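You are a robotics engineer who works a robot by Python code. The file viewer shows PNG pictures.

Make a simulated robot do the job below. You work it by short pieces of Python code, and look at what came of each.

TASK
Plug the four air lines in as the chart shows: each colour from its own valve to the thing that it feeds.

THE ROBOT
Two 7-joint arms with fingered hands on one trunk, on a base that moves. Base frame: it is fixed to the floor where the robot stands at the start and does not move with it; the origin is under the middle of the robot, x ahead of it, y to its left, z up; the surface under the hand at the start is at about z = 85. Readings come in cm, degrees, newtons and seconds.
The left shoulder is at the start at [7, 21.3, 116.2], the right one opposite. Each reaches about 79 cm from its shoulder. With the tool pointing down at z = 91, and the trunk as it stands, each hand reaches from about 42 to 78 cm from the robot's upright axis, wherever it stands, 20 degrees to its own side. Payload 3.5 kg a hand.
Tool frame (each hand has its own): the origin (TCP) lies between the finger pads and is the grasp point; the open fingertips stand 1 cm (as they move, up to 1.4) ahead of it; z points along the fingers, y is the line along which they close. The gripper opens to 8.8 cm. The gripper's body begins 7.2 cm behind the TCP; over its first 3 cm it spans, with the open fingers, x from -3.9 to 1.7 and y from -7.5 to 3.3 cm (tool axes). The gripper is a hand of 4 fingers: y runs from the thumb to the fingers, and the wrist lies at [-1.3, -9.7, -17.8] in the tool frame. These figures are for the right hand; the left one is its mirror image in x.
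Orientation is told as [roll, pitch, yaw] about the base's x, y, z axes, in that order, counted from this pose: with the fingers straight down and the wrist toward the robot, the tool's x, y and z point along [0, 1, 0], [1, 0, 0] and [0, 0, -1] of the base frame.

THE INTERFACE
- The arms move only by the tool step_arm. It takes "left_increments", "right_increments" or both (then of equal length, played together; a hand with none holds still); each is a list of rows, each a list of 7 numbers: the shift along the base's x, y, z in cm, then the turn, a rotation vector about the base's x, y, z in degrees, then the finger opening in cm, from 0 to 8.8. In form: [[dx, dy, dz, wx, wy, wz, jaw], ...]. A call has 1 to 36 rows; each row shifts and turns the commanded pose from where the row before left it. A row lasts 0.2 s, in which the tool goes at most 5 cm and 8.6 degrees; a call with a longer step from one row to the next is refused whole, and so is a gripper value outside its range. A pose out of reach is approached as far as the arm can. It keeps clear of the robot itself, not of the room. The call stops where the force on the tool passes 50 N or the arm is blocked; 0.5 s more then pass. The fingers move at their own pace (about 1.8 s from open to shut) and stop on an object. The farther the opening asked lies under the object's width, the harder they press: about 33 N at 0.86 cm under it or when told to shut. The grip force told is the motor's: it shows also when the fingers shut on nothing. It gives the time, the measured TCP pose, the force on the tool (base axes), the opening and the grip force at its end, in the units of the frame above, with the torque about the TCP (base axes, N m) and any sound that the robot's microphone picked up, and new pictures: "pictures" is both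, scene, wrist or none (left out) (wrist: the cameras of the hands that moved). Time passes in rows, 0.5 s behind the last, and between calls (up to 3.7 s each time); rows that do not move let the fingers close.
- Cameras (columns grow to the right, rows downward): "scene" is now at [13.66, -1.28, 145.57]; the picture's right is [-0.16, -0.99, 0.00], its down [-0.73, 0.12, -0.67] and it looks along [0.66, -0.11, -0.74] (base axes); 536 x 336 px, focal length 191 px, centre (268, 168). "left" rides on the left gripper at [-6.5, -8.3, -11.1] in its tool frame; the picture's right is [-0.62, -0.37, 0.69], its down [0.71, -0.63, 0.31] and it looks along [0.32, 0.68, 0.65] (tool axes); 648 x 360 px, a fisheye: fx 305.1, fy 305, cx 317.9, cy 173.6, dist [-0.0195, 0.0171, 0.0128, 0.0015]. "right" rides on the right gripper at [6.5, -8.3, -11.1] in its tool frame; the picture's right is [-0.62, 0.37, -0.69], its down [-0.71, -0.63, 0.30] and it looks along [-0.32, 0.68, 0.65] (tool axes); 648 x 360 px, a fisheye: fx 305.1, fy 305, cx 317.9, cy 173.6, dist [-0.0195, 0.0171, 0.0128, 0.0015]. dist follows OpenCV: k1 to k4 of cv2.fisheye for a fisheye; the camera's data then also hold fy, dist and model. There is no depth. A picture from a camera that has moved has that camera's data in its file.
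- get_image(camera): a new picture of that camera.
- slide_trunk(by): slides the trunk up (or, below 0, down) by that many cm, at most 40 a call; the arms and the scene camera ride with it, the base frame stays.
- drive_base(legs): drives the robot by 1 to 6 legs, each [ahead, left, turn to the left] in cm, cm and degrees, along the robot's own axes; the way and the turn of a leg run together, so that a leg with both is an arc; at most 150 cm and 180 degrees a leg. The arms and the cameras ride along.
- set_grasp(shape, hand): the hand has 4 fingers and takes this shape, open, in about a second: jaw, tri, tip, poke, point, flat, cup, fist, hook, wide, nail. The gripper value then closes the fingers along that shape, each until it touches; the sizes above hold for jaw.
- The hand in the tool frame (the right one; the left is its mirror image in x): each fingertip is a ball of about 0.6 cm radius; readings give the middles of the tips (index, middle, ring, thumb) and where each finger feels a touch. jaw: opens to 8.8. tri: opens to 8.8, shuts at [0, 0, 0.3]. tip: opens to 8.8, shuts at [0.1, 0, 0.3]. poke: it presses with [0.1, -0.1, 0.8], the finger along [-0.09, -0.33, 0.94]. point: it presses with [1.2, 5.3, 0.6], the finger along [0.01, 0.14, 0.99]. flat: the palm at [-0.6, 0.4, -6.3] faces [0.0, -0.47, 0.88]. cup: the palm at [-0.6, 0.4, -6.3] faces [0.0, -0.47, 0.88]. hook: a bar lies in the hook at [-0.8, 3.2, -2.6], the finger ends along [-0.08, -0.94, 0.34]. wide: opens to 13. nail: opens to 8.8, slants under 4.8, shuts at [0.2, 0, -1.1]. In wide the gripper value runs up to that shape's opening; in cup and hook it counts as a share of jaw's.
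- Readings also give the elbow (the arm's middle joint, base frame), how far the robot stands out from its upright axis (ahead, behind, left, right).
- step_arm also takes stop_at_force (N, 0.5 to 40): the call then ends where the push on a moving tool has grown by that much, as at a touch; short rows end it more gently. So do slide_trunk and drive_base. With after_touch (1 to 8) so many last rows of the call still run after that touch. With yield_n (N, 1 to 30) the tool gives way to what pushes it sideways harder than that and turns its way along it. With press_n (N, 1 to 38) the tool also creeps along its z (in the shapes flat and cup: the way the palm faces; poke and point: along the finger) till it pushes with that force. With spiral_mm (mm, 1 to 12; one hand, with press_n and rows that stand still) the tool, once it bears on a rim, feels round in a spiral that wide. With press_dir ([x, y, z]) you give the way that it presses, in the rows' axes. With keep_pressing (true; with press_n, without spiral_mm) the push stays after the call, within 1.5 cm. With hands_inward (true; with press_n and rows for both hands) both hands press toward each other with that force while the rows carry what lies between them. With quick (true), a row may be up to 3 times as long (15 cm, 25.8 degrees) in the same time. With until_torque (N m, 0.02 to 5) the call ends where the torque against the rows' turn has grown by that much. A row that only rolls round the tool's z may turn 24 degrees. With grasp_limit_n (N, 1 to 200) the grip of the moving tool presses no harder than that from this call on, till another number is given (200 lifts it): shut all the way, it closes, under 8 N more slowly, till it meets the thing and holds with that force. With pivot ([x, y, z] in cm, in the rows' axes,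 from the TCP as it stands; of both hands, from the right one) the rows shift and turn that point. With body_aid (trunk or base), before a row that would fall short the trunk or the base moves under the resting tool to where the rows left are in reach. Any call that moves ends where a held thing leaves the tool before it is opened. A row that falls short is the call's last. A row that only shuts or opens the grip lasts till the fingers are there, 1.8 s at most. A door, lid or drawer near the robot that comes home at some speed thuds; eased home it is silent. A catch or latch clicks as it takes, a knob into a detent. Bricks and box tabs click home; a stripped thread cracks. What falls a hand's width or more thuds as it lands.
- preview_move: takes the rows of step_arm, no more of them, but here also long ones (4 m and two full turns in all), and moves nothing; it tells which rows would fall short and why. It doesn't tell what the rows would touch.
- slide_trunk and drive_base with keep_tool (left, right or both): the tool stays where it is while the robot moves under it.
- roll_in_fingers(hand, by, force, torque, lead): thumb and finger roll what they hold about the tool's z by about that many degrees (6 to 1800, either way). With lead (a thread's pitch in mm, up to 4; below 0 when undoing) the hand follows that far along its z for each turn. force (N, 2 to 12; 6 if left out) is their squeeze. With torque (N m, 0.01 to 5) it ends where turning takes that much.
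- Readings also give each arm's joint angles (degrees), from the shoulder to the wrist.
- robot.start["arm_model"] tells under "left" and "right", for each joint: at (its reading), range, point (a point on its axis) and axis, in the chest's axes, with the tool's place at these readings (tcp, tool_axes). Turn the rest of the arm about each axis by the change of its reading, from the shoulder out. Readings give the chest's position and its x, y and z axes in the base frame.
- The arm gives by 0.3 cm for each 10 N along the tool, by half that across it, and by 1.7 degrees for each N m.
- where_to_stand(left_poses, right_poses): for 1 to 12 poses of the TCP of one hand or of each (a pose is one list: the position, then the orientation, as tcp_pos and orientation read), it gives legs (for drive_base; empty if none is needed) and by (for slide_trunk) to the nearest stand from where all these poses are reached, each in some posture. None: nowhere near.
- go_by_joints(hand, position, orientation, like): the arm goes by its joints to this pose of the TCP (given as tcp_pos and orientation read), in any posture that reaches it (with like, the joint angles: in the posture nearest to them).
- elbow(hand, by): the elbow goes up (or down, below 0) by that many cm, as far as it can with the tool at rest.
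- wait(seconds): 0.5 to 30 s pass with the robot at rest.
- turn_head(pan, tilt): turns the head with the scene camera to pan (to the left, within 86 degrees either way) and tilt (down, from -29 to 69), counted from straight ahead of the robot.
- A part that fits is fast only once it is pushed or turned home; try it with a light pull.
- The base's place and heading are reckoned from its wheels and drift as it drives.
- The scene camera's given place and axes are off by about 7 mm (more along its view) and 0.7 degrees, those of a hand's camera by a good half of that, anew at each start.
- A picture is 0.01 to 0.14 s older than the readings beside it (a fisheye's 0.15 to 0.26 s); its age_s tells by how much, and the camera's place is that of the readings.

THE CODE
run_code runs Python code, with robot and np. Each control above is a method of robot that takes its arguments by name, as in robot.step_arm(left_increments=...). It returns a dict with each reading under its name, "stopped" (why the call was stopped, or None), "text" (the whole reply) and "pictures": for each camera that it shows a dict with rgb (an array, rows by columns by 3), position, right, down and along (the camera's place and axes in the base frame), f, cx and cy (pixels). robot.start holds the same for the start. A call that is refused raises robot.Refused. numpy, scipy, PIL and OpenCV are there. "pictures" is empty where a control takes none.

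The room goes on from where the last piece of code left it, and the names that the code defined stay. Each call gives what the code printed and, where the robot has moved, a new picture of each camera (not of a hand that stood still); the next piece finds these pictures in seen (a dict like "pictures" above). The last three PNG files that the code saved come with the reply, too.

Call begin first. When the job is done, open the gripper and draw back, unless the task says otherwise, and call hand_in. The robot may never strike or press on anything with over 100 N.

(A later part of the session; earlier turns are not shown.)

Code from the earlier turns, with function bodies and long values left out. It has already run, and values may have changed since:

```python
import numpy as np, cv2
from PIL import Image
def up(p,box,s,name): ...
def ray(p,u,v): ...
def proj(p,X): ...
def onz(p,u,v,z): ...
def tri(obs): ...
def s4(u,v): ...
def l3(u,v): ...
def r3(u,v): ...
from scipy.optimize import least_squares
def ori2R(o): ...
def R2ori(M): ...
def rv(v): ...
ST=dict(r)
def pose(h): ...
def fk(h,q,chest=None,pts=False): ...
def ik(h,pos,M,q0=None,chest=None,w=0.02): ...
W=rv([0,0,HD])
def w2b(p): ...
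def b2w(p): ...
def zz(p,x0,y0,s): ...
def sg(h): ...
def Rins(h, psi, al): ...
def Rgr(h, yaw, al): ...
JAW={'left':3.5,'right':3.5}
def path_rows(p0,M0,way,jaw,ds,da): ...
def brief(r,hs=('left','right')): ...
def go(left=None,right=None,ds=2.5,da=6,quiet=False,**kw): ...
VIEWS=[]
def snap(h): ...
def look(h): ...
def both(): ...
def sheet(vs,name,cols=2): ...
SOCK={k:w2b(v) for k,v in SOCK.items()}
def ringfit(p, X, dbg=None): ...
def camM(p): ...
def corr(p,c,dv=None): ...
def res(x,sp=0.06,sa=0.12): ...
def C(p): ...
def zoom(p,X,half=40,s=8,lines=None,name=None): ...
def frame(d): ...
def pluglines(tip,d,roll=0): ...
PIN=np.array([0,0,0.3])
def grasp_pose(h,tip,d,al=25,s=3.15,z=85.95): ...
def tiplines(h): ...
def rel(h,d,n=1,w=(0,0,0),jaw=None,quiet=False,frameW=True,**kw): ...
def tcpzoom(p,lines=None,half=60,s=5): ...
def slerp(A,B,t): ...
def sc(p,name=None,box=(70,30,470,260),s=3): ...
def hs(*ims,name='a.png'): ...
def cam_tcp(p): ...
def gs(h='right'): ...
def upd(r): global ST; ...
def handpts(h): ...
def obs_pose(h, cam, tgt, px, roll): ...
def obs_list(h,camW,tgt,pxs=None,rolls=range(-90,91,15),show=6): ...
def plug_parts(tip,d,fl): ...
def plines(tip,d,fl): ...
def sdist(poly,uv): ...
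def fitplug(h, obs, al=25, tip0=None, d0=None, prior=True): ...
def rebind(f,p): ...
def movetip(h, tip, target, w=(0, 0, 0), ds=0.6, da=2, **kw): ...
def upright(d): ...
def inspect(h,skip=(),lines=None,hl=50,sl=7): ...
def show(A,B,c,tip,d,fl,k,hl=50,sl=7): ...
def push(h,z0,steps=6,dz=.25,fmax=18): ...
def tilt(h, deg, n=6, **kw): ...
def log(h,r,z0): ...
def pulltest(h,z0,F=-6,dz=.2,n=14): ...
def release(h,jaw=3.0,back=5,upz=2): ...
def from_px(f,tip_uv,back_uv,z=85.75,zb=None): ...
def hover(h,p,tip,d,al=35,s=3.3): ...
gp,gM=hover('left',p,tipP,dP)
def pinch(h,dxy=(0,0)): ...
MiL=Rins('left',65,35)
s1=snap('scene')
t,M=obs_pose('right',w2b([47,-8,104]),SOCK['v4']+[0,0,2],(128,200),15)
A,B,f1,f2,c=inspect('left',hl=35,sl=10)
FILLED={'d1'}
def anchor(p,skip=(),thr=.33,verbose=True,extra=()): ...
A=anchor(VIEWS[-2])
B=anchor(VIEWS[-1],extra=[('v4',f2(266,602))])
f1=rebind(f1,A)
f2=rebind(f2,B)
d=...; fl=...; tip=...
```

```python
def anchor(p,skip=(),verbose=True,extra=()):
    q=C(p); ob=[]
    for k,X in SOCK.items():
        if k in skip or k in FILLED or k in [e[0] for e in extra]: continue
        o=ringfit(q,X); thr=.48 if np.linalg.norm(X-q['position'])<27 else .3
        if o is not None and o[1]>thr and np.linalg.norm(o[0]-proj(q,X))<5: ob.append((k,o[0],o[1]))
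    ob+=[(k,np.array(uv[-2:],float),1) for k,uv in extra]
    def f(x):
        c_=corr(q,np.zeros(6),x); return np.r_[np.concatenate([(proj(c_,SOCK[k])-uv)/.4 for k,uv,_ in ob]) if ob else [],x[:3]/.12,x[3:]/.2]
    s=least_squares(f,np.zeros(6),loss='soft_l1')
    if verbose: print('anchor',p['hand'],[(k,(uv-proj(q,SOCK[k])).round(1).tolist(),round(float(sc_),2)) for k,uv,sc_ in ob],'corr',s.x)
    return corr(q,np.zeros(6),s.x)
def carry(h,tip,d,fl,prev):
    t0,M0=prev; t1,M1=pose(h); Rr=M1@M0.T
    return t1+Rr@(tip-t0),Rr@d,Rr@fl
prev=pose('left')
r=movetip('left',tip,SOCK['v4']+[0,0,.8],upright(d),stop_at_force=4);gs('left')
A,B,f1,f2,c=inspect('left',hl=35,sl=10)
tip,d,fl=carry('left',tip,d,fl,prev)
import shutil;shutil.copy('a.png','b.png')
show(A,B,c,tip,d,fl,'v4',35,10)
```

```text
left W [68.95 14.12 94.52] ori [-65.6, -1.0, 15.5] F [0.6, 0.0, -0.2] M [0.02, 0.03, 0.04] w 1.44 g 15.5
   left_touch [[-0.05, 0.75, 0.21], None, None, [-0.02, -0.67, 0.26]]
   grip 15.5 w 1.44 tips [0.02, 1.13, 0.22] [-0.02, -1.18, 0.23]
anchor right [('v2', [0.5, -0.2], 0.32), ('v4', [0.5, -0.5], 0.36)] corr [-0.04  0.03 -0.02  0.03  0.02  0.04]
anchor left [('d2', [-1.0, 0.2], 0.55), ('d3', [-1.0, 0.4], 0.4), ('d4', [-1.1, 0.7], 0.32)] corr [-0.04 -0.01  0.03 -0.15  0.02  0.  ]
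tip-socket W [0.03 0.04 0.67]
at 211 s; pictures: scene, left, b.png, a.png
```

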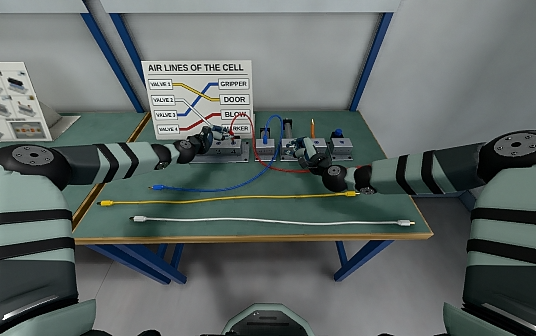

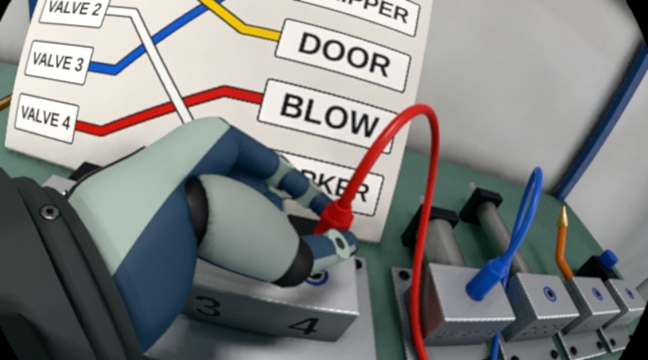

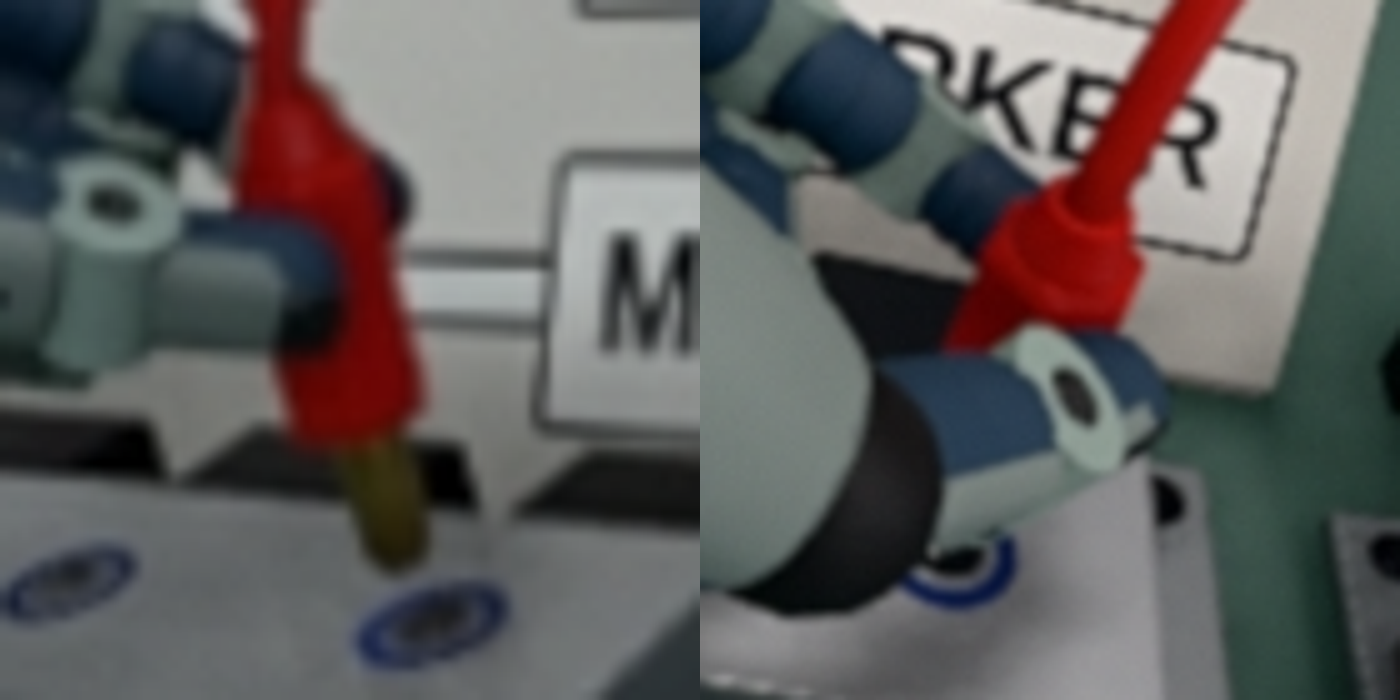

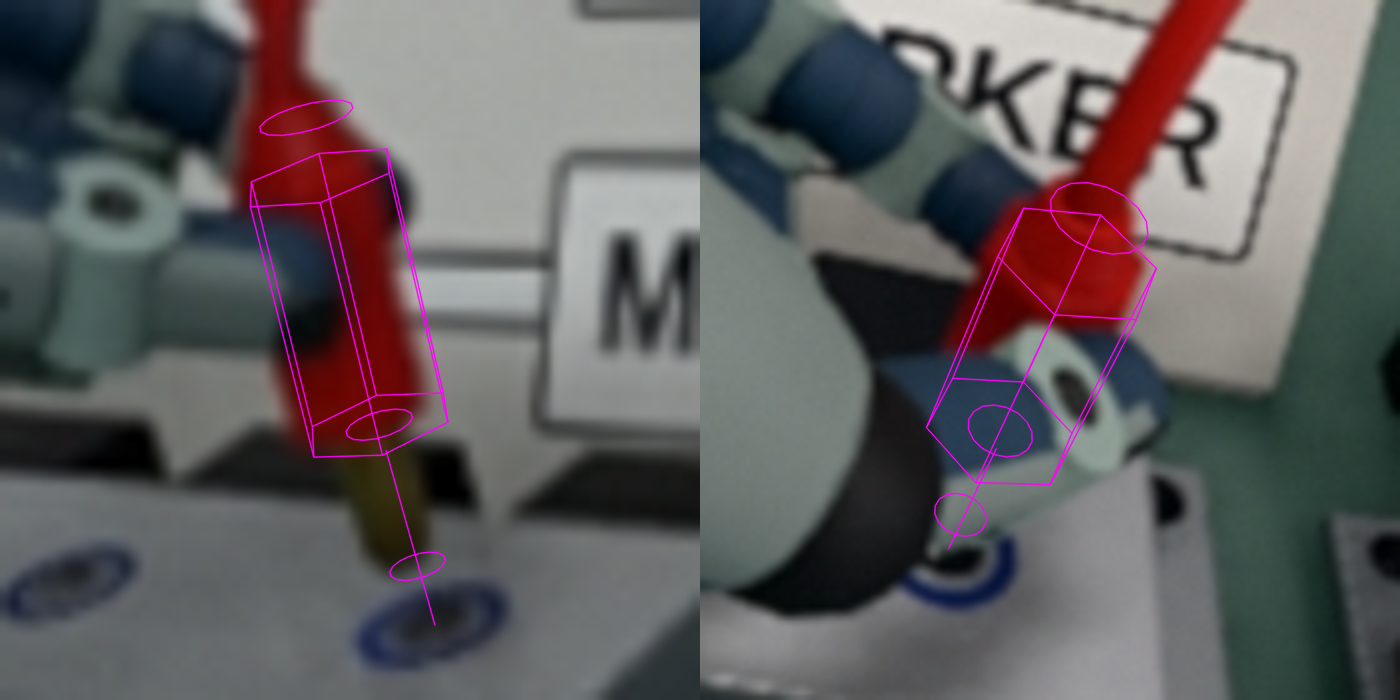

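```python
B=anchor(VIEWS[-1],extra=[('v4',f2(254,549))]);f2=rebind(f2,B)
tip,d,fl=fitplug('left',[(f1,'tip',396,558),(f1,'hex',274,370),(f1,'hex',291,435),(f1,'hex',422,400),(f1,'hex',398,280),(f1,'hex',232,200),(f1,'stem',350,505),(f1,'stem',424,495),(f1,'col',283,110),
   (f2,'col',392,203),(f2,'hex',445,268),(f2,'hex',423,325),(f2,'hex',247,340),(f2,'hex',285,238),(f2,'hex',316,203),(f2,'cone',435,215)],al=24)
show(A,B,c,tip,d,fl,'v4',35,10);shutil.copy('a.png','b.png')
def engage(h,k,tip,d):
    r=movetip(h,tip,SOCK[k]+[0,0,.5],upright(d),stop_at_force=4)
    z0=pose(h)[0][2]-.5
    r=rel(h,[0,0,-1.5],12,stop_at_force=3.5,quiet=True);log(h,r,z0)
    return z0
z0=engage('left','v4',tip,d)
A,B,f1,f2,c=inspect('left',skip=('v4',),hl=35,sl=10)
```

```text
anchor left [('d2', [-1.0, 0.2], 0.55), ('d3', [-1.0, 0.4], 0.4), ('d4', [-1.1, 0.7], 0.32), ('v4', [0.6, -0.2], 1.0)] corr [-0.05  0.06  0.05 -0.16  0.03  0.01]
tip W [69.3  14.24 90.74] dir W [ 0.02  0.02 -1.  ] tilt 1.5 | tool tip [3.3  0.27 1.48] dir [0.91 0.01 0.41] sd [0.05 0.04 0.03 0.01 0.01]
  res [-0.  -0.5 -0.2 -0.3  1.1  0.   0.  -0.  -3.1 -0.3 -2.   0.4  0.  -2.4 -0.1  0.1 -3.  -0.4 -0.2 -0.7 -1.3 -0.   0.2]
tip-socket W [0.04 0.32 0.76]
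  left W [69.18 13.87 94.09] ori [-65.9, 0.5, 15.4] F [0.5, -1.2, 0.7] M [0.02, -0.01, -0.03] w 1.42 g 15.2
   left_touch [[-0.05, 0.95, 0.23], None, None, [-0.03, -0.69, 0.19]]
W [69.24 13.79 93.65] depth -0.06 F [-0.3 -0.5 -0.2] M [ 0.02 -0.02  0.  ] g 24.8  [-0.16, 1.17, 0.3] [-0.06, -0.87, 0.07] [] stopped in row 9 (left hand): the force on the tool changed by as much as was asked; the commanded pose now lies on the row's line, as far along as the tool got
anchor right [('v2', [0.3, -0.3], 0.31)] corr [-0.02  0.02 -0.01 -0.01  0.01  0.04]
anchor left [('d2', [0.7, 0.9], 0.54), ('d3', [0.3, 0.7], 0.4), ('d4', [0.3, 1.0], 0.31)] corr [ 0.07  0.04 -0.01 -0.07 -0.    0.06]
at 215 s; pictures: scene, left, b.png, a.png
```

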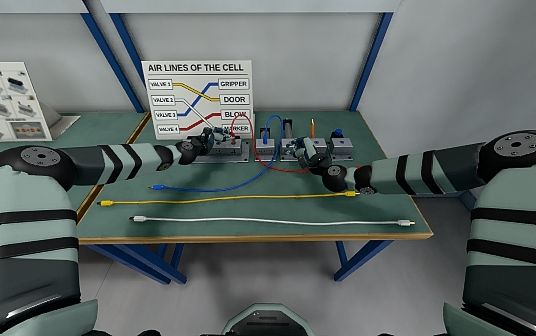

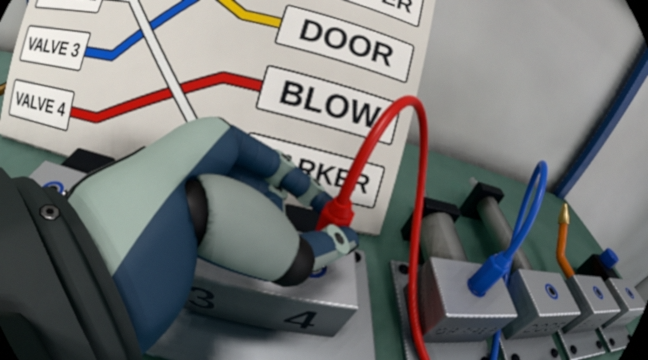

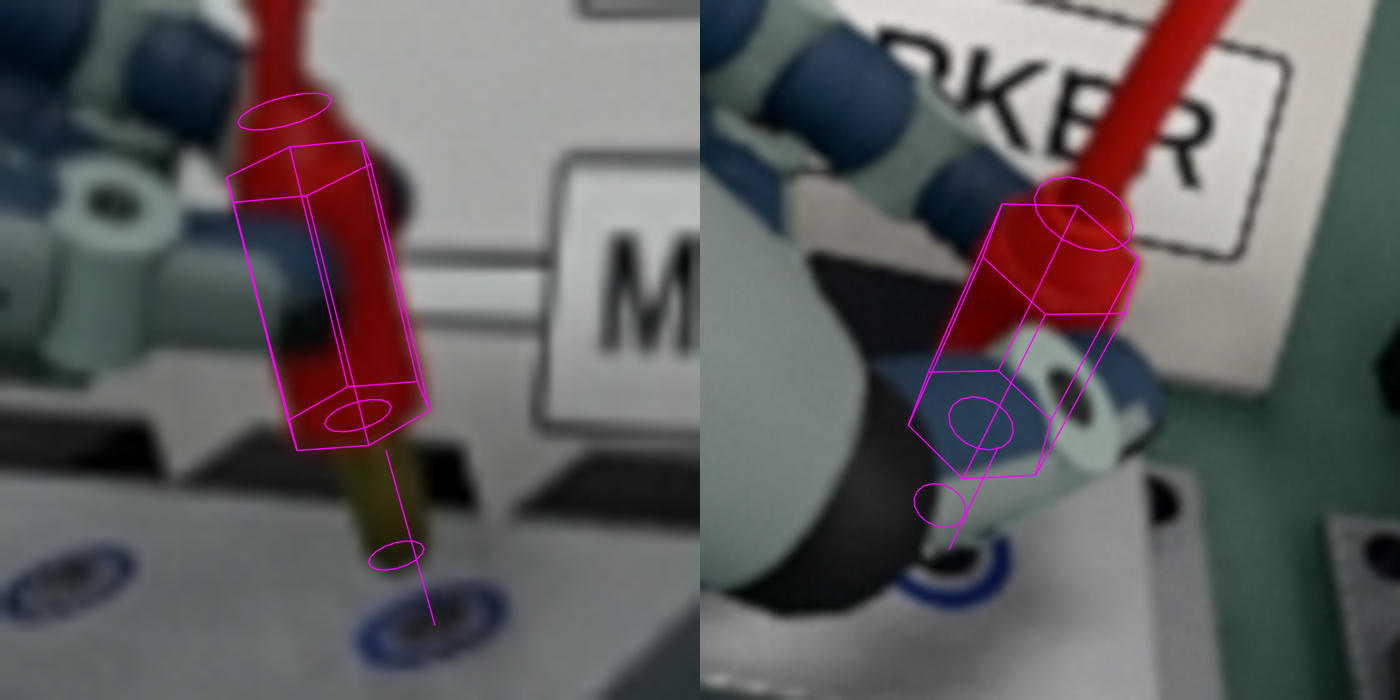

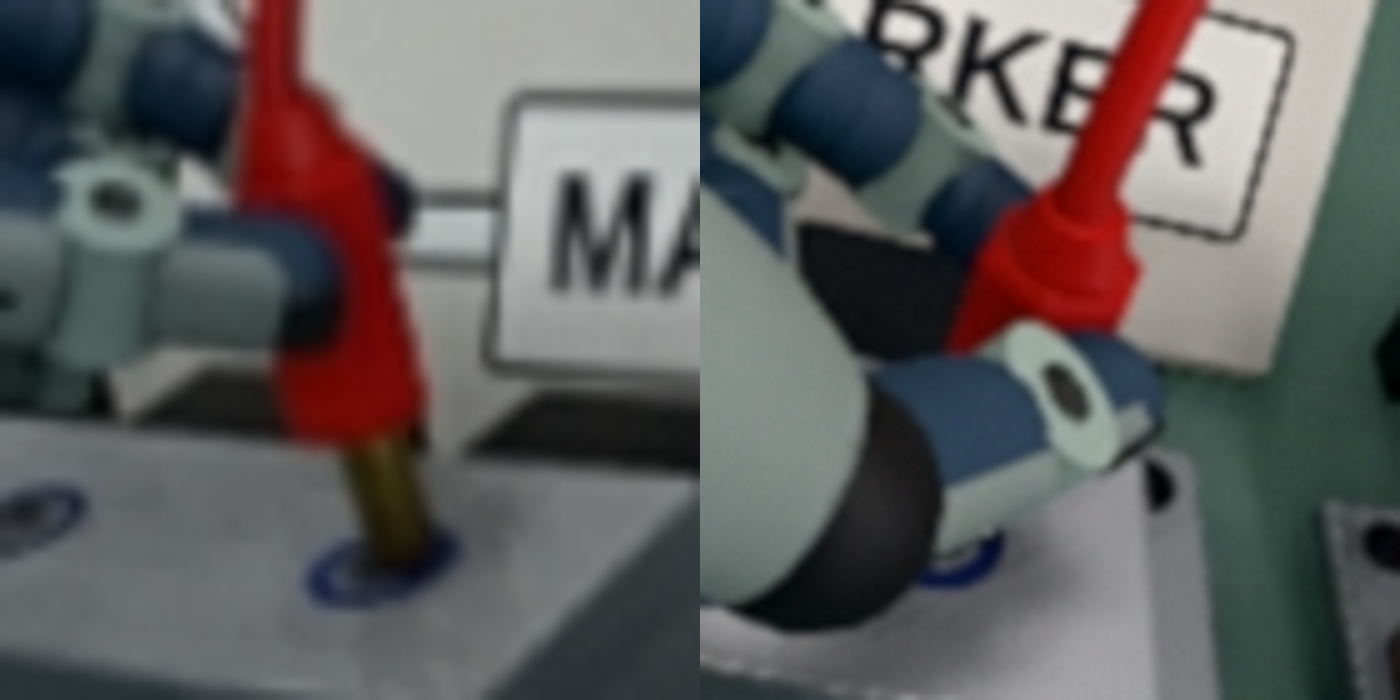

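```python
r=rel('left',[-.14,.1,.2],2,quiet=True);log('left',r,z0)
r=rel('left',[0,0,-1.2],12,stop_at_force=3.5,quiet=True);log('left',r,z0)
A,B,f1,f2,c=inspect('left',skip=('v4',),hl=35,sl=10)
```

```text
W [69.06 13.98 93.62] depth -0.03 F [-0.4  1.  -0.4] M [0.02 0.02 0.01] g 14.8  [0.03, 1.19, 0.31] [-0.16, -0.98, 0.16] [] 
W [68.81 13.93 93.56] depth 0.03 F [-0.2  0.2  0.8] M [ 0.03  0.04 -0.04] g 22.9  [-0.03, 1.03, 0.27] [-0.11, -1.0, 0.18] [] stopped in row 5 (left hand): the force on the tool changed by as much as was asked; the commanded pose now lies on the row's line, as far along as the tool got
anchor right [('v2', [0.7, -0.3], 0.33)] corr [-0.03  0.03  0.    0.01  0.01  0.07]
anchor left [('d2', [1.1, -0.5], 0.54), ('d3', [0.5, -0.4], 0.4)] corr [ 0.01  0.05 -0.06  0.02 -0.   -0.01]
at 218 s; pictures: scene, a.png
```

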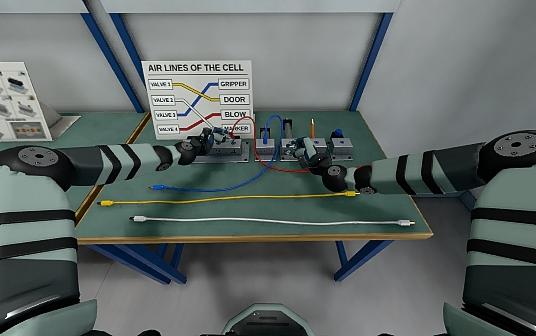

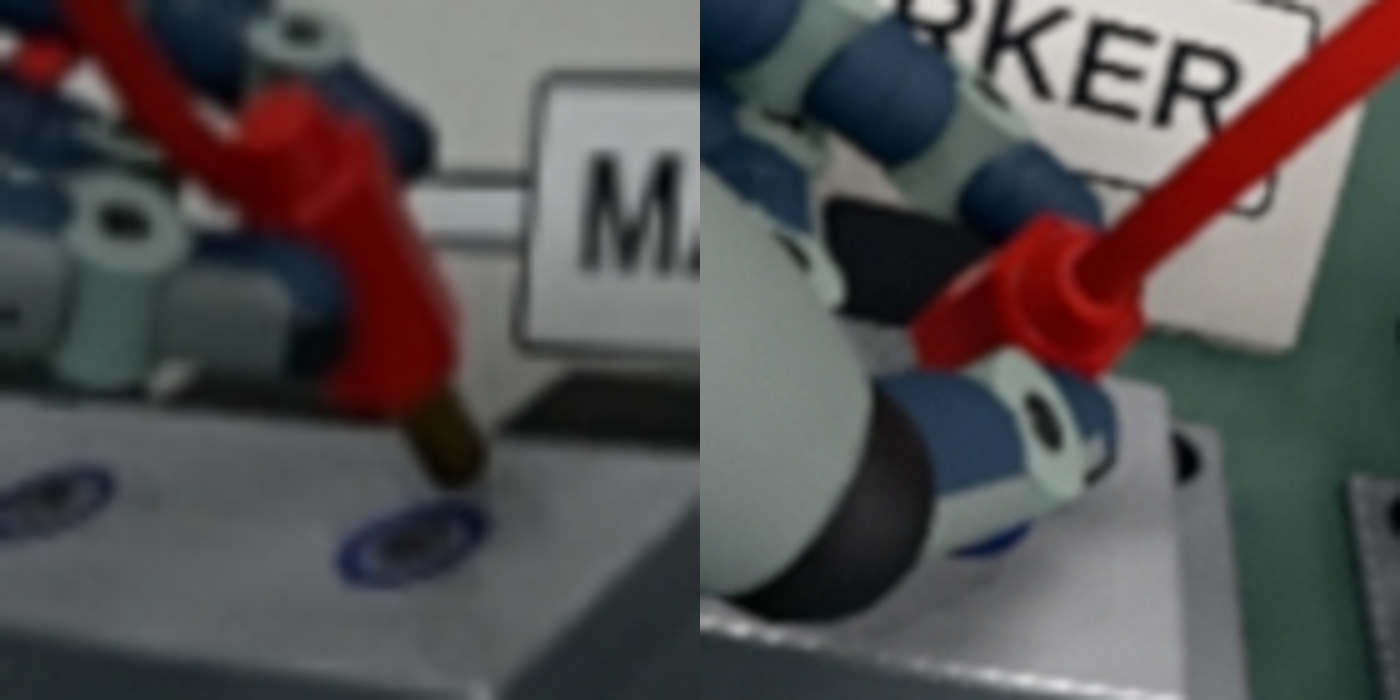

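```python
brief(ST,['left']);print(ST['left_fingertips'])
for i in range(3):
    r=upd(robot.wait(seconds=1));print(r['left_fingertips'],r.get('left_touch'),r['left_width'],r['left_grip_force'],r['left_force'])
A,B,f1,f2,c=inspect('left',hl=35,sl=10)
```

```text
left W [68.93 14.01 93.56] ori [-65.8, 0.5, 15.4] F [0.5, 0.0, -0.1] M [0.02, 0.0, 0.0] w 1.55 g 14.4
   left_touch [[-0.75, 0.54, 0.16], None, None, [0.23, -0.66, 0.06]]
[[-1.08, 0.8, 0.15], [0.69, -0.23, -5.0], [2.06, -0.19, -5.65], [0.41, -0.78, 0.11]]
[[-0.26, -0.6, -0.16], [0.7, -0.28, -4.63], [2.17, -0.51, -5.28], [0.46, 0.42, -0.19]] None 0.83 0.1 [0.6, -1.1, 0.4]
[[-0.5, -1.55, -0.49], [0.84, -0.08, -4.2], [2.05, -0.52, -5.0], [0.49, 0.83, -0.32]] None 0.0 32.5 [-0.4, 0.3, -0.3]
[[-0.25, -0.45, 0.1], [0.82, -0.29, -3.93], [2.1, -0.57, -4.78], [0.57, 0.1, 0.08]] None 0.0 33.1 [0.4, 0.3, -0.1]
anchor right [('v2', [0.5, -0.3], 0.4)] corr [-0.03  0.02 -0.01 -0.01  0.01  0.06]
anchor left [('d2', [-0.4, -0.7], 0.54), ('d3', [-0.3, -0.3], 0.4)] corr [-0.06 -0.02 -0.01 -0.01  0.01 -0.  ]
at 224 s; pictures: scene, left, a.png
```

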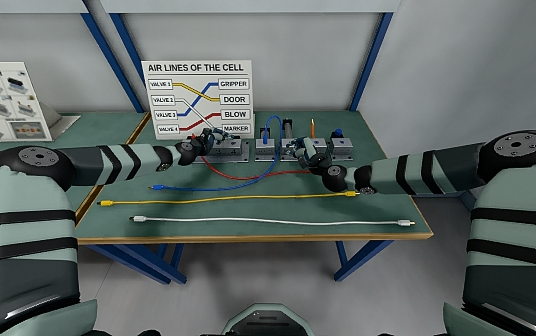

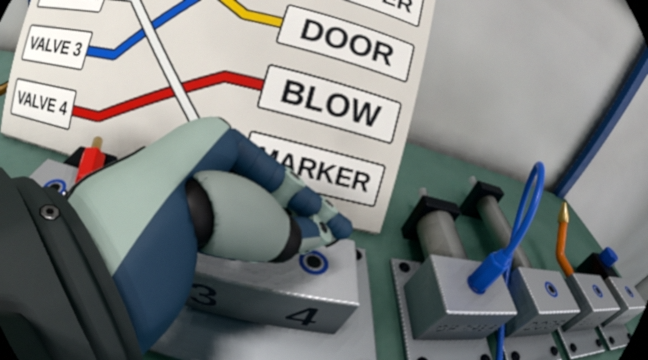

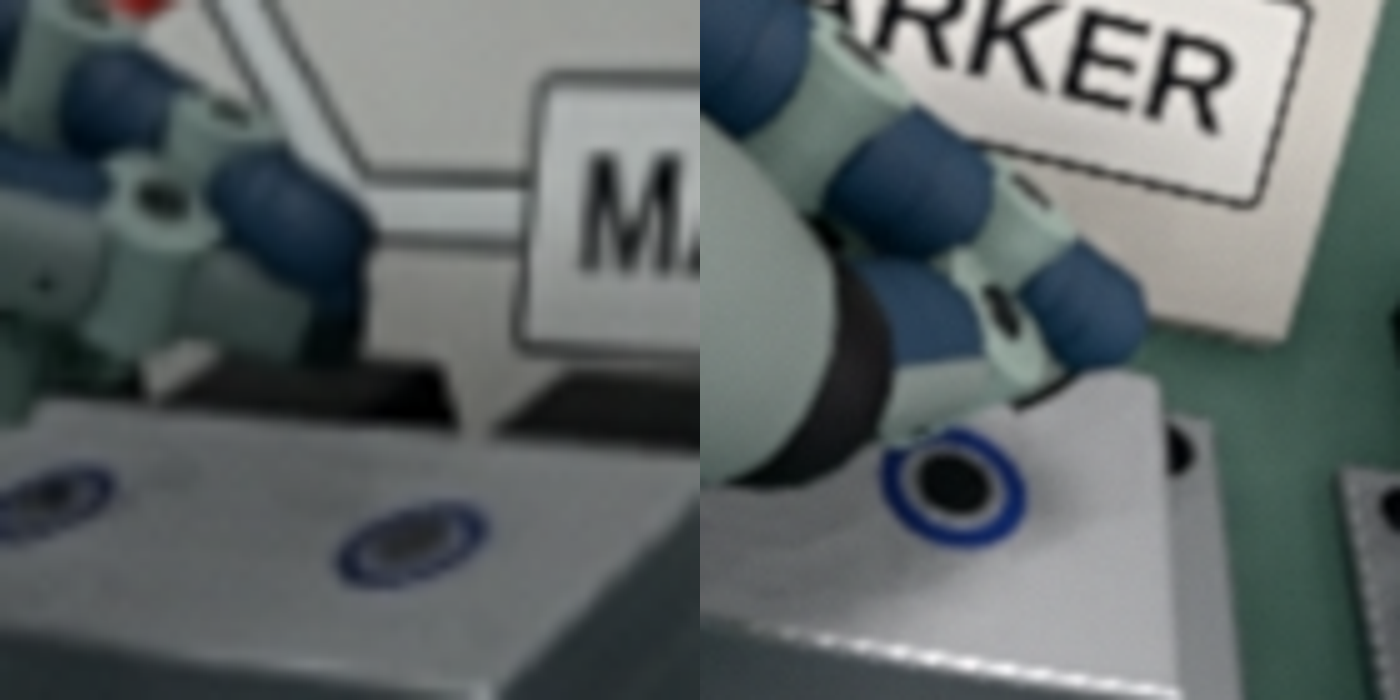

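```python
r=rel('left',[0,0,0],2,jaw=2.7)
r=rel('left',[-2,0,8],6,stop_at_force=5)
r=go(left=(w2b([62,32,103]),Rgr('left',0,5)),stop_at_force=6)
pl=look('left');pr=snap('right');s1=snap('scene');sc(s1,'a.png')
Image.fromarray(pr['rgb']).crop((0,130,330,360)).resize((1320,920),Image.BICUBIC).save('b.png')
```

```text
left W [68.89 13.99 93.55] ori [-65.9, 0.5, 15.4] F [0.1, -0.5, 0.1] M [-0.04, 0.0, 0.03] w 2.49 g 0.1
  left W [ 66.9   14.   101.56] ori [-65.9, 0.5, 15.4] F [0.1, 0.3, 0.3] M [-0.03, -0.01, -0.03] w 2.49 g 0.0
  left W [ 61.97  32.1  102.97] ori [5.0, -0.2, -9.5] F [-0.3, 0.2, -0.2] M [0.01, -0.01, 0.02] w 2.49 g 0.1
at 240 s; pictures: scene, left, a.png, b.png
```

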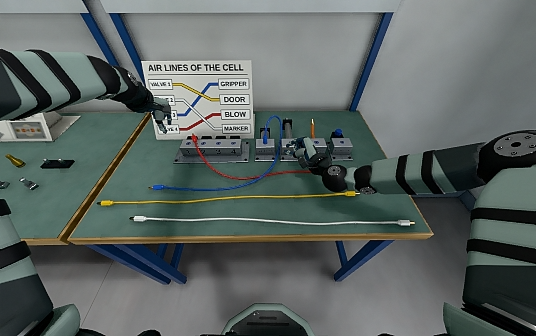

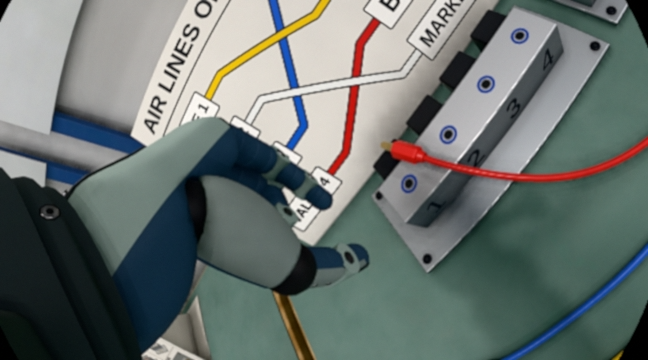

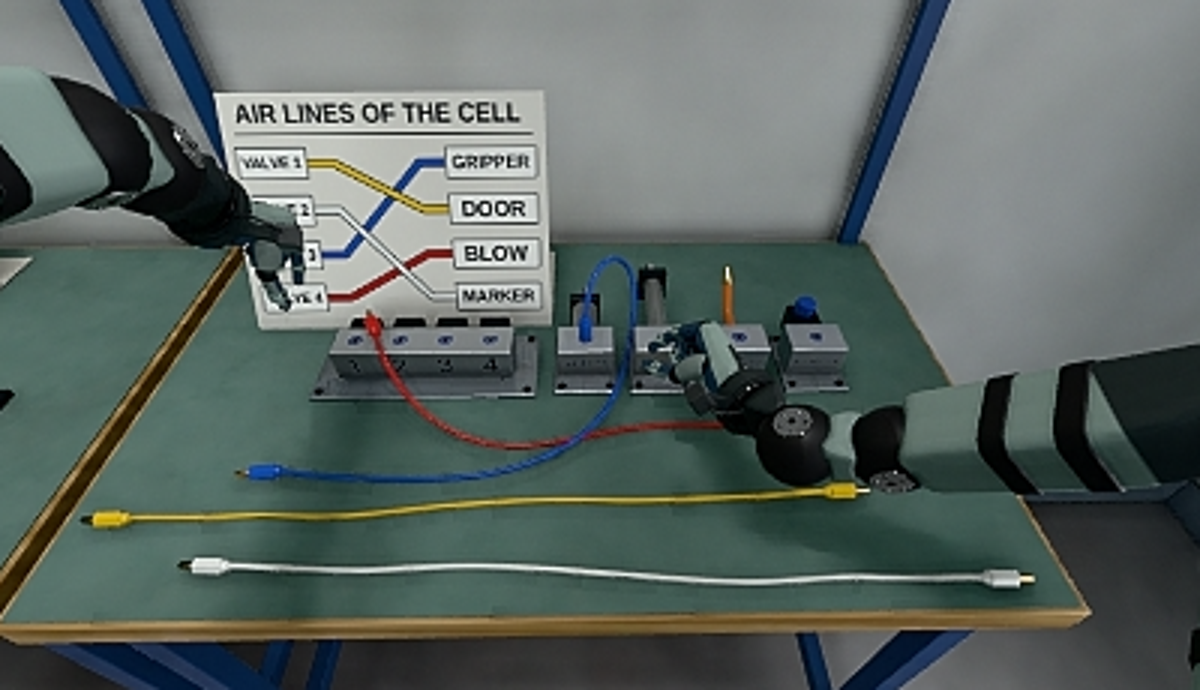

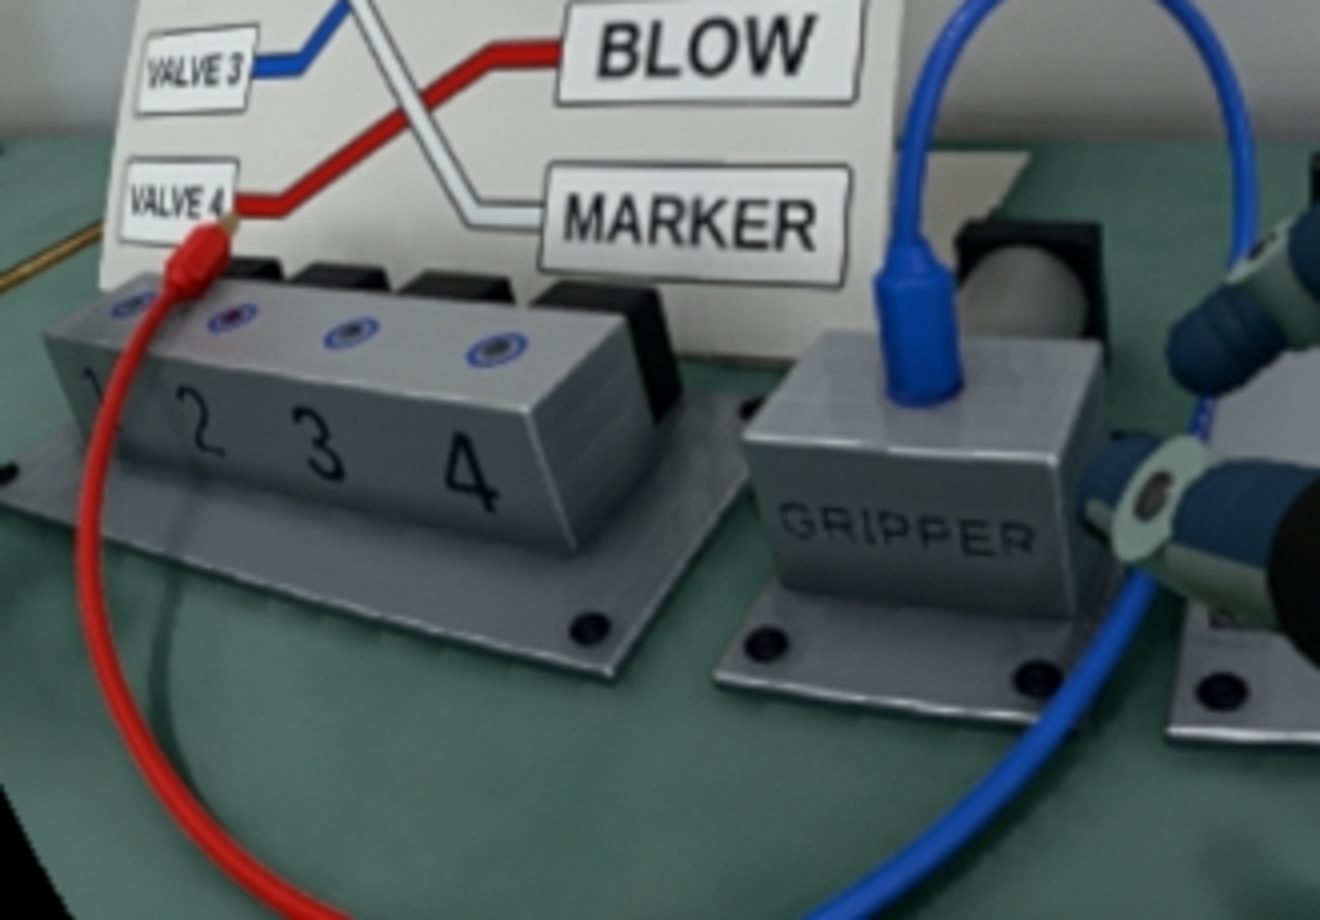

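```python
A=anchor(pl);B=anchor(pr)
X,e=tri([(A,403,152),(B,50,195)]);print(b2w(X),e)
i1,f1=zoom(A,X,35,10);i2,f2=zoom(B,X,25,14);hs(i1,i2)
for n,uv in [('front right',(529/4,130+411/4)),('back right',(622/4,130+316/4)),('front left',(46/4,130+334/4)),('d1 fl',(745/4,130+437/4)),('d1 fr',(1055/4,130+459/4)),('d1 br',(1100/4,130+343/4))]:
    print(n,b2w(onz(B,*uv,90)))
```

```text
anchor left [('v1', [0.2, 0.3], 0.56), ('v2', [0.1, 0.1], 0.54), ('v3', [0.1, 0.3], 0.57), ('v4', [0.1, 0.1], 0.57)] corr [ 0.02 -0.01  0.01  0.   -0.02 -0.02]
anchor right [('v2', [0.5, -0.3], 0.35), ('v3', [0.5, -0.5], 0.35), ('v4', [0.4, -0.4], 0.41)] corr [-0.04  0.02 -0.02  0.01  0.02  0.06]
[71.08 29.62 90.63] [0.06, 0.06]
front right [66.74 10.82 90.  ]
back right [71.57 11.15 90.  ]
front left [66.05 32.89 90.  ]
d1 fl [66.9   4.85 90.  ]
d1 fr [67.22 -2.   90.  ]
d1 br [72.01 -1.88 90.  ]
at 240 s; pictures: a.png
```

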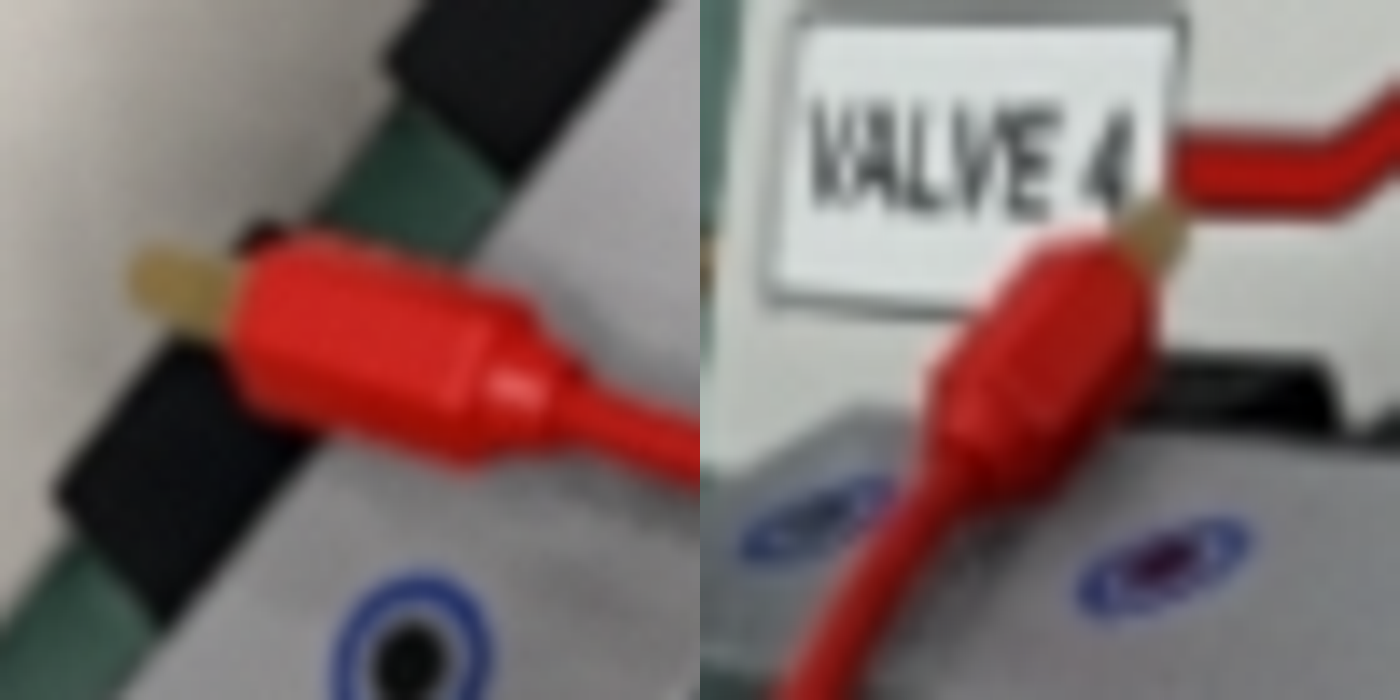

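```python
t_,e=tri([f1(150,276),f2(462,230)]);b_,e2=tri([f1(570,402),f2(250,475)]);print(b2w(t_),e,b2w(b_),e2,np.linalg.norm(t_-b_))
dP=(t_-b_)/np.linalg.norm(t_-b_);tipP=(t_+b_)/2+dP*2.44;print(dP@W)
hs(zoom(A,X,35,10,pluglines(tipP,dP))[0],zoom(B,X,25,14,pluglines(tipP,dP))[0])
def grasp3(h,tip,d,al=13,s=3.25,pitch=3,dz=0):
    d=np.array(d,float);d/=np.linalg.norm(d); n=np.array([0,0,-1.]);n=n-d*(n@d);n/=np.linalg.norm(n); a=np.radians(al)
    z=n*np.cos(a)+d*np.sin(a); x=sg(h)*(-d*np.cos(a)+n*np.sin(a)); M=np.stack([x,np.cross(z,x),z],1)
    # pitch: thumb side lower
    M2=rv(d*pitch)@M
    if (M2[2,1]<0)==(pitch>0): M2=rv(-d*pitch)@M
    c=tip-d*s+[0,0,dz]
    return c-M2@PIN,M2
gp,gM=grasp3('left',tipP,dP);print(b2w(gp),(gM.T@W).round(2),ik('left',gp,gM))
print(b2w(gp+handpts('left')@gM.T).round(1))
```

```text
[73.38 30.51 91.05] [0.04, 0.04] [68.82 28.44 90.69] [0.05, 0.05] 5.018304978652897
[0.91 0.41 0.07]
[70.28 29.12 91.1 ] [[ 0.87  0.41  0.29]
 [ 0.41 -0.91  0.05]
 [ 0.29  0.08 -0.95]] (array([103.79,  26.18,  25.54,  35.92, -14.16, -50.57, -82.85]), np.float64(0.0007748894970370131))
[[ 70.5  29.2  90.2]
 [ 71.5  26.4  91.3]
 [ 69.   31.8  90.9]
 [ 69.   24.4  94.5]
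 [ 74.1  26.8  96.3]
 [ 67.3  24.6  99.3]
 [ 72.4  27.  101. ]
 [ 63.1  34.6  98.8]
 [ 68.   36.9 100.4]
 [ 66.8  33.3  95.6]
 [ 56.8  32.6  98.9]
 [ 56.9  35.1 100.1]
 [ 59.1  31.6  98.4]
 [ 57.2  33.  102.1]
 [ 65.9  38.8 109.2]
 [ 58.6  35.4 106.7]
 [ 60.8  41.1 107. ]
 [ 63.4  33.1 110.3]]
at 240 s; pictures: a.png
```

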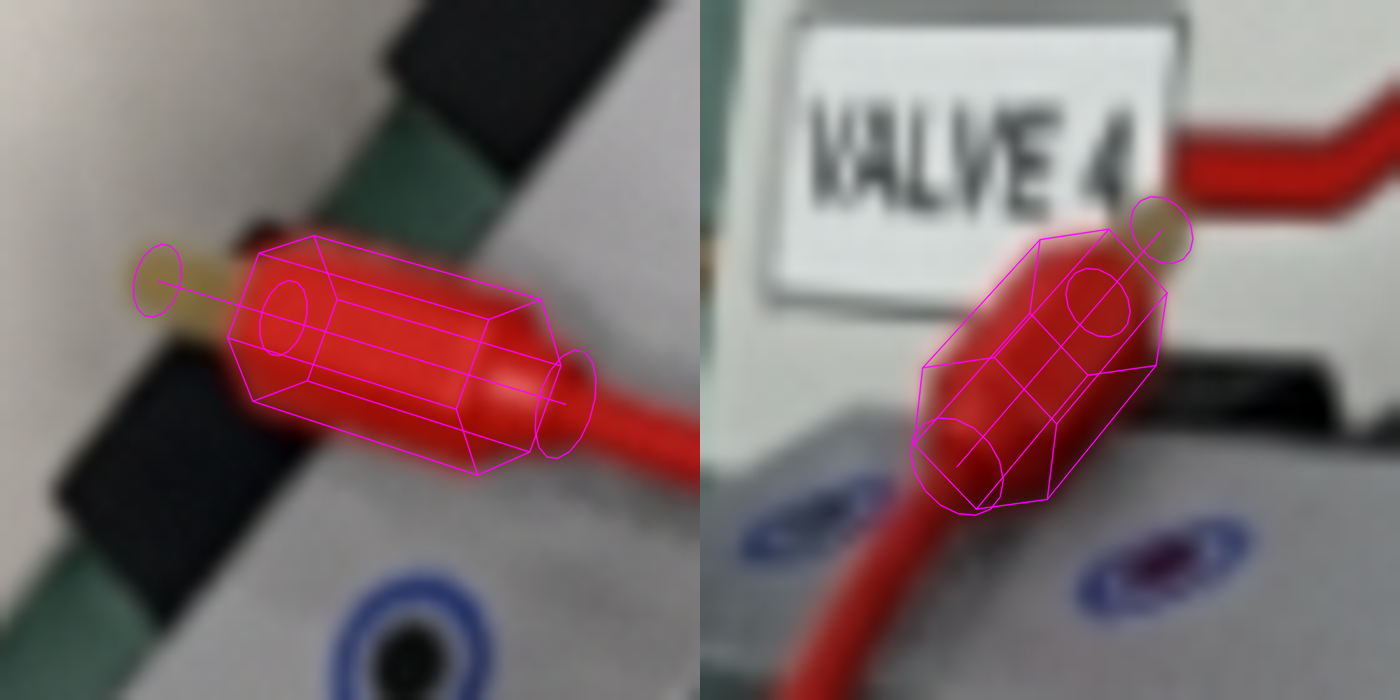

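```python
upd(robot.set_grasp(shape='tri',hand='left'))
r=rel('left',[0,0,0],2,jaw=3.0)
r=go(left=[(gp+[0,0,9],gM),(gp+[0,0,2.2],gM)],ds=1.5,da=5,stop_at_force=5)
p=anchor(look('left'));B=anchor(snap('right'))
hs(zoom(p,tipP-dP*2.5,53,6,pluglines(tipP,dP)+tiplines('left'))[0],zoom(B,tipP-dP*2.5+[0,0,1],32,10,pluglines(tipP,dP))[0]);print(ST['left_fingertips'],ST['left_joint angles'])
```

```text
left W [ 61.99  32.1  102.98] ori [5.0, -0.2, -9.5] F [1.0, 0.1, -0.5] M [-0.03, -0.01, 0.02] w 2.86 g 0.0
  left W [70.54 28.97 93.15] ori [17.1, -2.9, -75.1] F [0.5, 0.0, 0.1] M [0.0, 0.0, -0.02] w 2.86 g 0.1
anchor left [('v1', [-0.1, -0.6], 0.51), ('v2', [-0.2, -0.7], 0.55), ('v3', [-0.4, -0.4], 0.64), ('v4', [-0.6, -0.4], 0.62)] corr [ 0.02  0.02 -0.02  0.07 -0.01 -0.06]
anchor right [('v2', [0.5, -0.5], 0.35), ('v3', [0.4, -0.5], 0.35), ('v4', [0.3, -0.4], 0.43)] corr [-0.03  0.01 -0.02 -0.01  0.02  0.07]
[[-0.64, 2.15, 0.4], [0.7, 2.12, 0.43], [2.1, -0.57, -4.78], [-0.02, -2.23, 0.29]] [106.8, 25.2, 17.8, 36.0, -24.2, -50.3, -72.6]
at 251 s; pictures: scene, left, a.png
```

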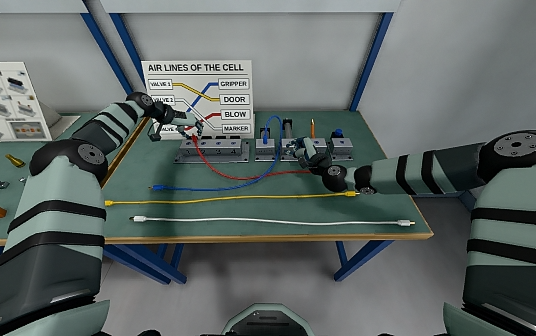

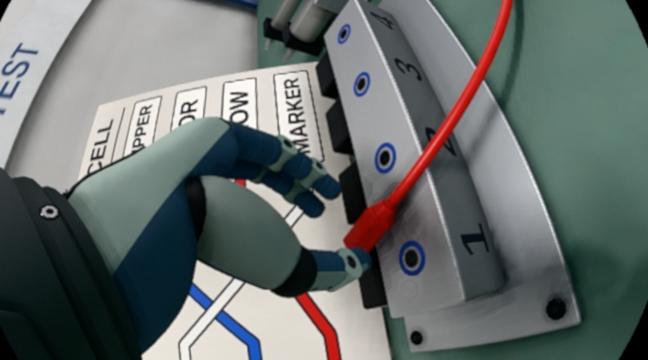

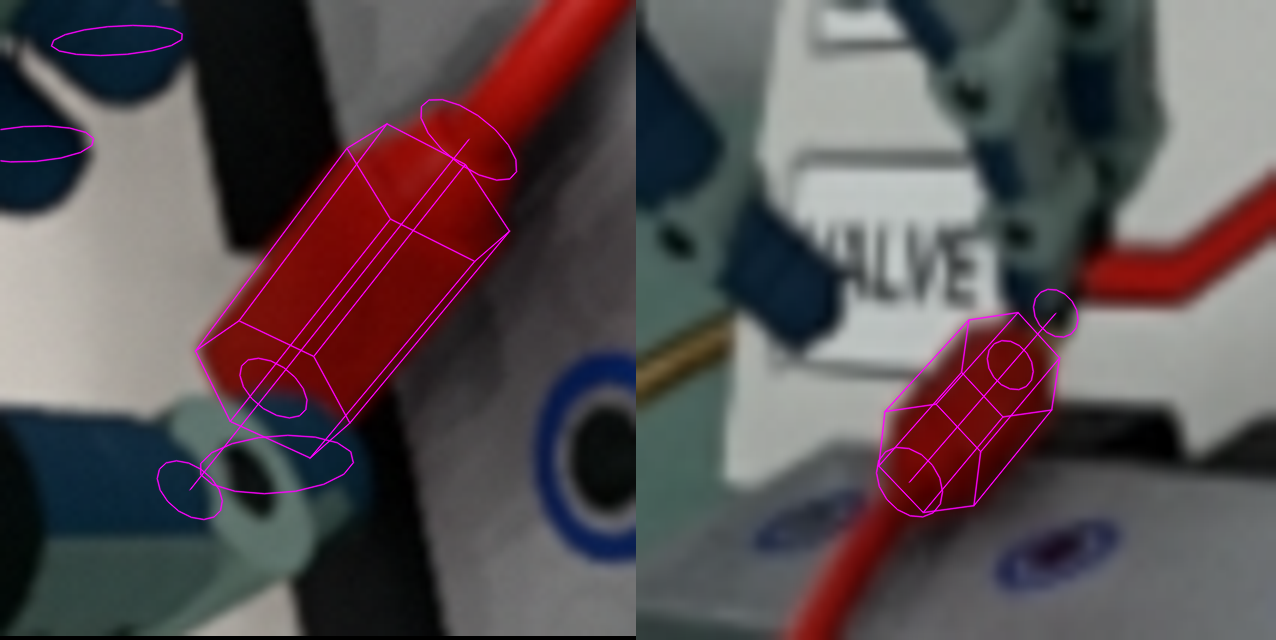

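```python
print(b2w(gp),b2w(pose('left')[0]),b2w(cam_tcp(VIEWS[-2])[0]))
e=(gp-.5*(pose('left')[0]+cam_tcp(VIEWS[-2])[0]))@W
r=rel('left',[e[0],e[1],-1.4],4,stop_at_force=3)
r=rel('left',[0,0,-1.0],10,stop_at_force=2.5)
print(r['left_fingertips'])
```

```text
[70.28 29.12 91.1 ] [70.54 28.96 93.14] [70.43 29.04 93.26]
  left W [70.19 29.25 91.83] ori [17.1, -2.9, -75.0] F [1.2, 0.3, -1.4] M [0.01, -0.02, 0.0] w 2.86 g 0.0
  left W [70.16 29.01 91.17] ori [17.0, -2.9, -75.1] F [-0.6, 0.3, 0.4] M [-0.01, -0.01, -0.02] w 2.91 g 0.1
  STOPPED stopped in row 10 (left hand): the force on the tool changed by as much as was asked; the commanded pose now lies on the row's line, as far along as the tool got
   left_touch [[-1.08, 2.17, 0.98], None, None, None]
[[-0.74, 2.13, 0.24], [0.7, 2.12, 0.43], [2.1, -0.57, -4.78], [-0.02, -2.23, 0.29]]
at 254 s; pictures: scene, left
```

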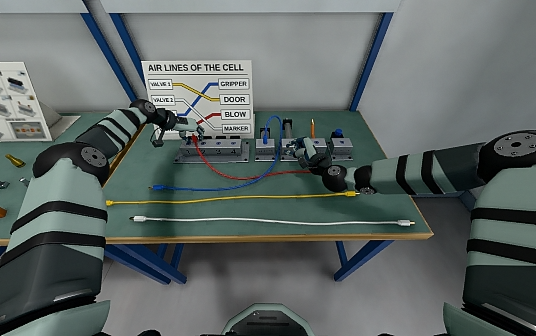

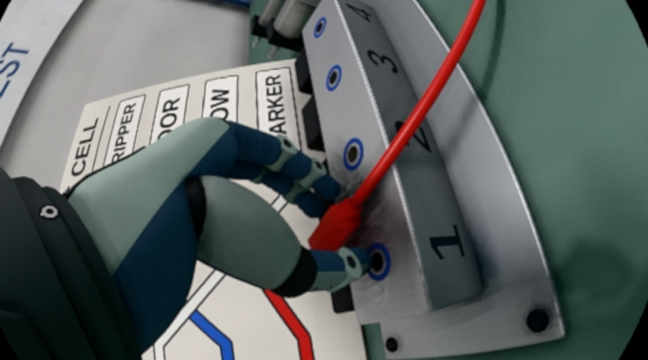

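```python
def gs(h): print('   grip',ST[h+'_grip_force'],'w',ST[h+'_width'],'tips',[ST[h+'_fingertips'][i] for i in (0,1,3)])
r=rel('left',[0,0,0],3,press_n=4,press_dir=[0,0,-1])
r=rel('left',[0,0,0],4,jaw=0.0,grasp_limit_n=200,press_n=4,press_dir=[0,0,-1]);gs('left')
p1=look('left')
r=rel('left',[0,0,1.5],4);gs('left')
for i in range(3): r=upd(robot.wait(seconds=1.5));gs('left');print('     ',r.get('left_touch'))
p2=look('left')
hs(tcpzoom(p1)[0],tcpzoom(p2)[0])
```

```text
left W [70.13 29.   91.17] ori [17.1, -2.9, -75.1] F [0.5, 0.3, 2.8] M [-0.06, 0.04, -0.01] w 2.91 g 0.1
   left_touch [[-1.1, 2.27, 0.99], None, None, None]
  left W [70.06 29.12 91.34] ori [17.3, -2.9, -75.2] F [0.8, -0.8, 3.4] M [0.05, -0.05, -0.02] w 0.41 g 33.2
   left_touch [[-0.68, 0.36, 0.22], [0.71, 0.09, 0.43], None, [-0.05, -1.45, 0.31]]
   grip 33.2 w 0.41 tips [[-0.64, 0.59, 0.32], [0.73, 0.33, 0.26], [0.01, -1.64, 0.17]]
  left W [70.12 29.18 92.5 ] ori [17.2, -2.9, -75.0] F [-0.8, 0.3, 0.7] M [-0.01, -0.03, -0.01] w 0.38 g 22.9
   left_touch [[-0.71, 0.41, 0.15], [0.85, 0.0, 0.59], None, [-0.16, -1.38, 0.43]]
   grip 22.9 w 0.38 tips [[-0.64, 0.59, 0.32], [0.75, 0.25, 0.36], [-0.24, -1.69, 0.2]]
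   grip 18.6 w 0.0 tips [[-0.85, 0.06, 0.28], [0.72, 0.14, 0.54], [0.25, -1.6, 0.32]]
      [[-0.76, 0.0, 0.41], [0.7, -0.02, 0.84], None, [0.11, -1.43, 0.51]]
   grip 20.2 w 0.0 tips [[-0.46, -0.42, 0.09], [0.64, -0.05, 0.39], [0.22, -0.24, 0.09]]
      None
   grip 33.0 w 0.0 tips [[-0.48, -0.46, 0.09], [0.78, 0.15, 0.37], [0.1, 0.03, -0.15]]
      None
at 264 s; pictures: scene, left, a.png
```

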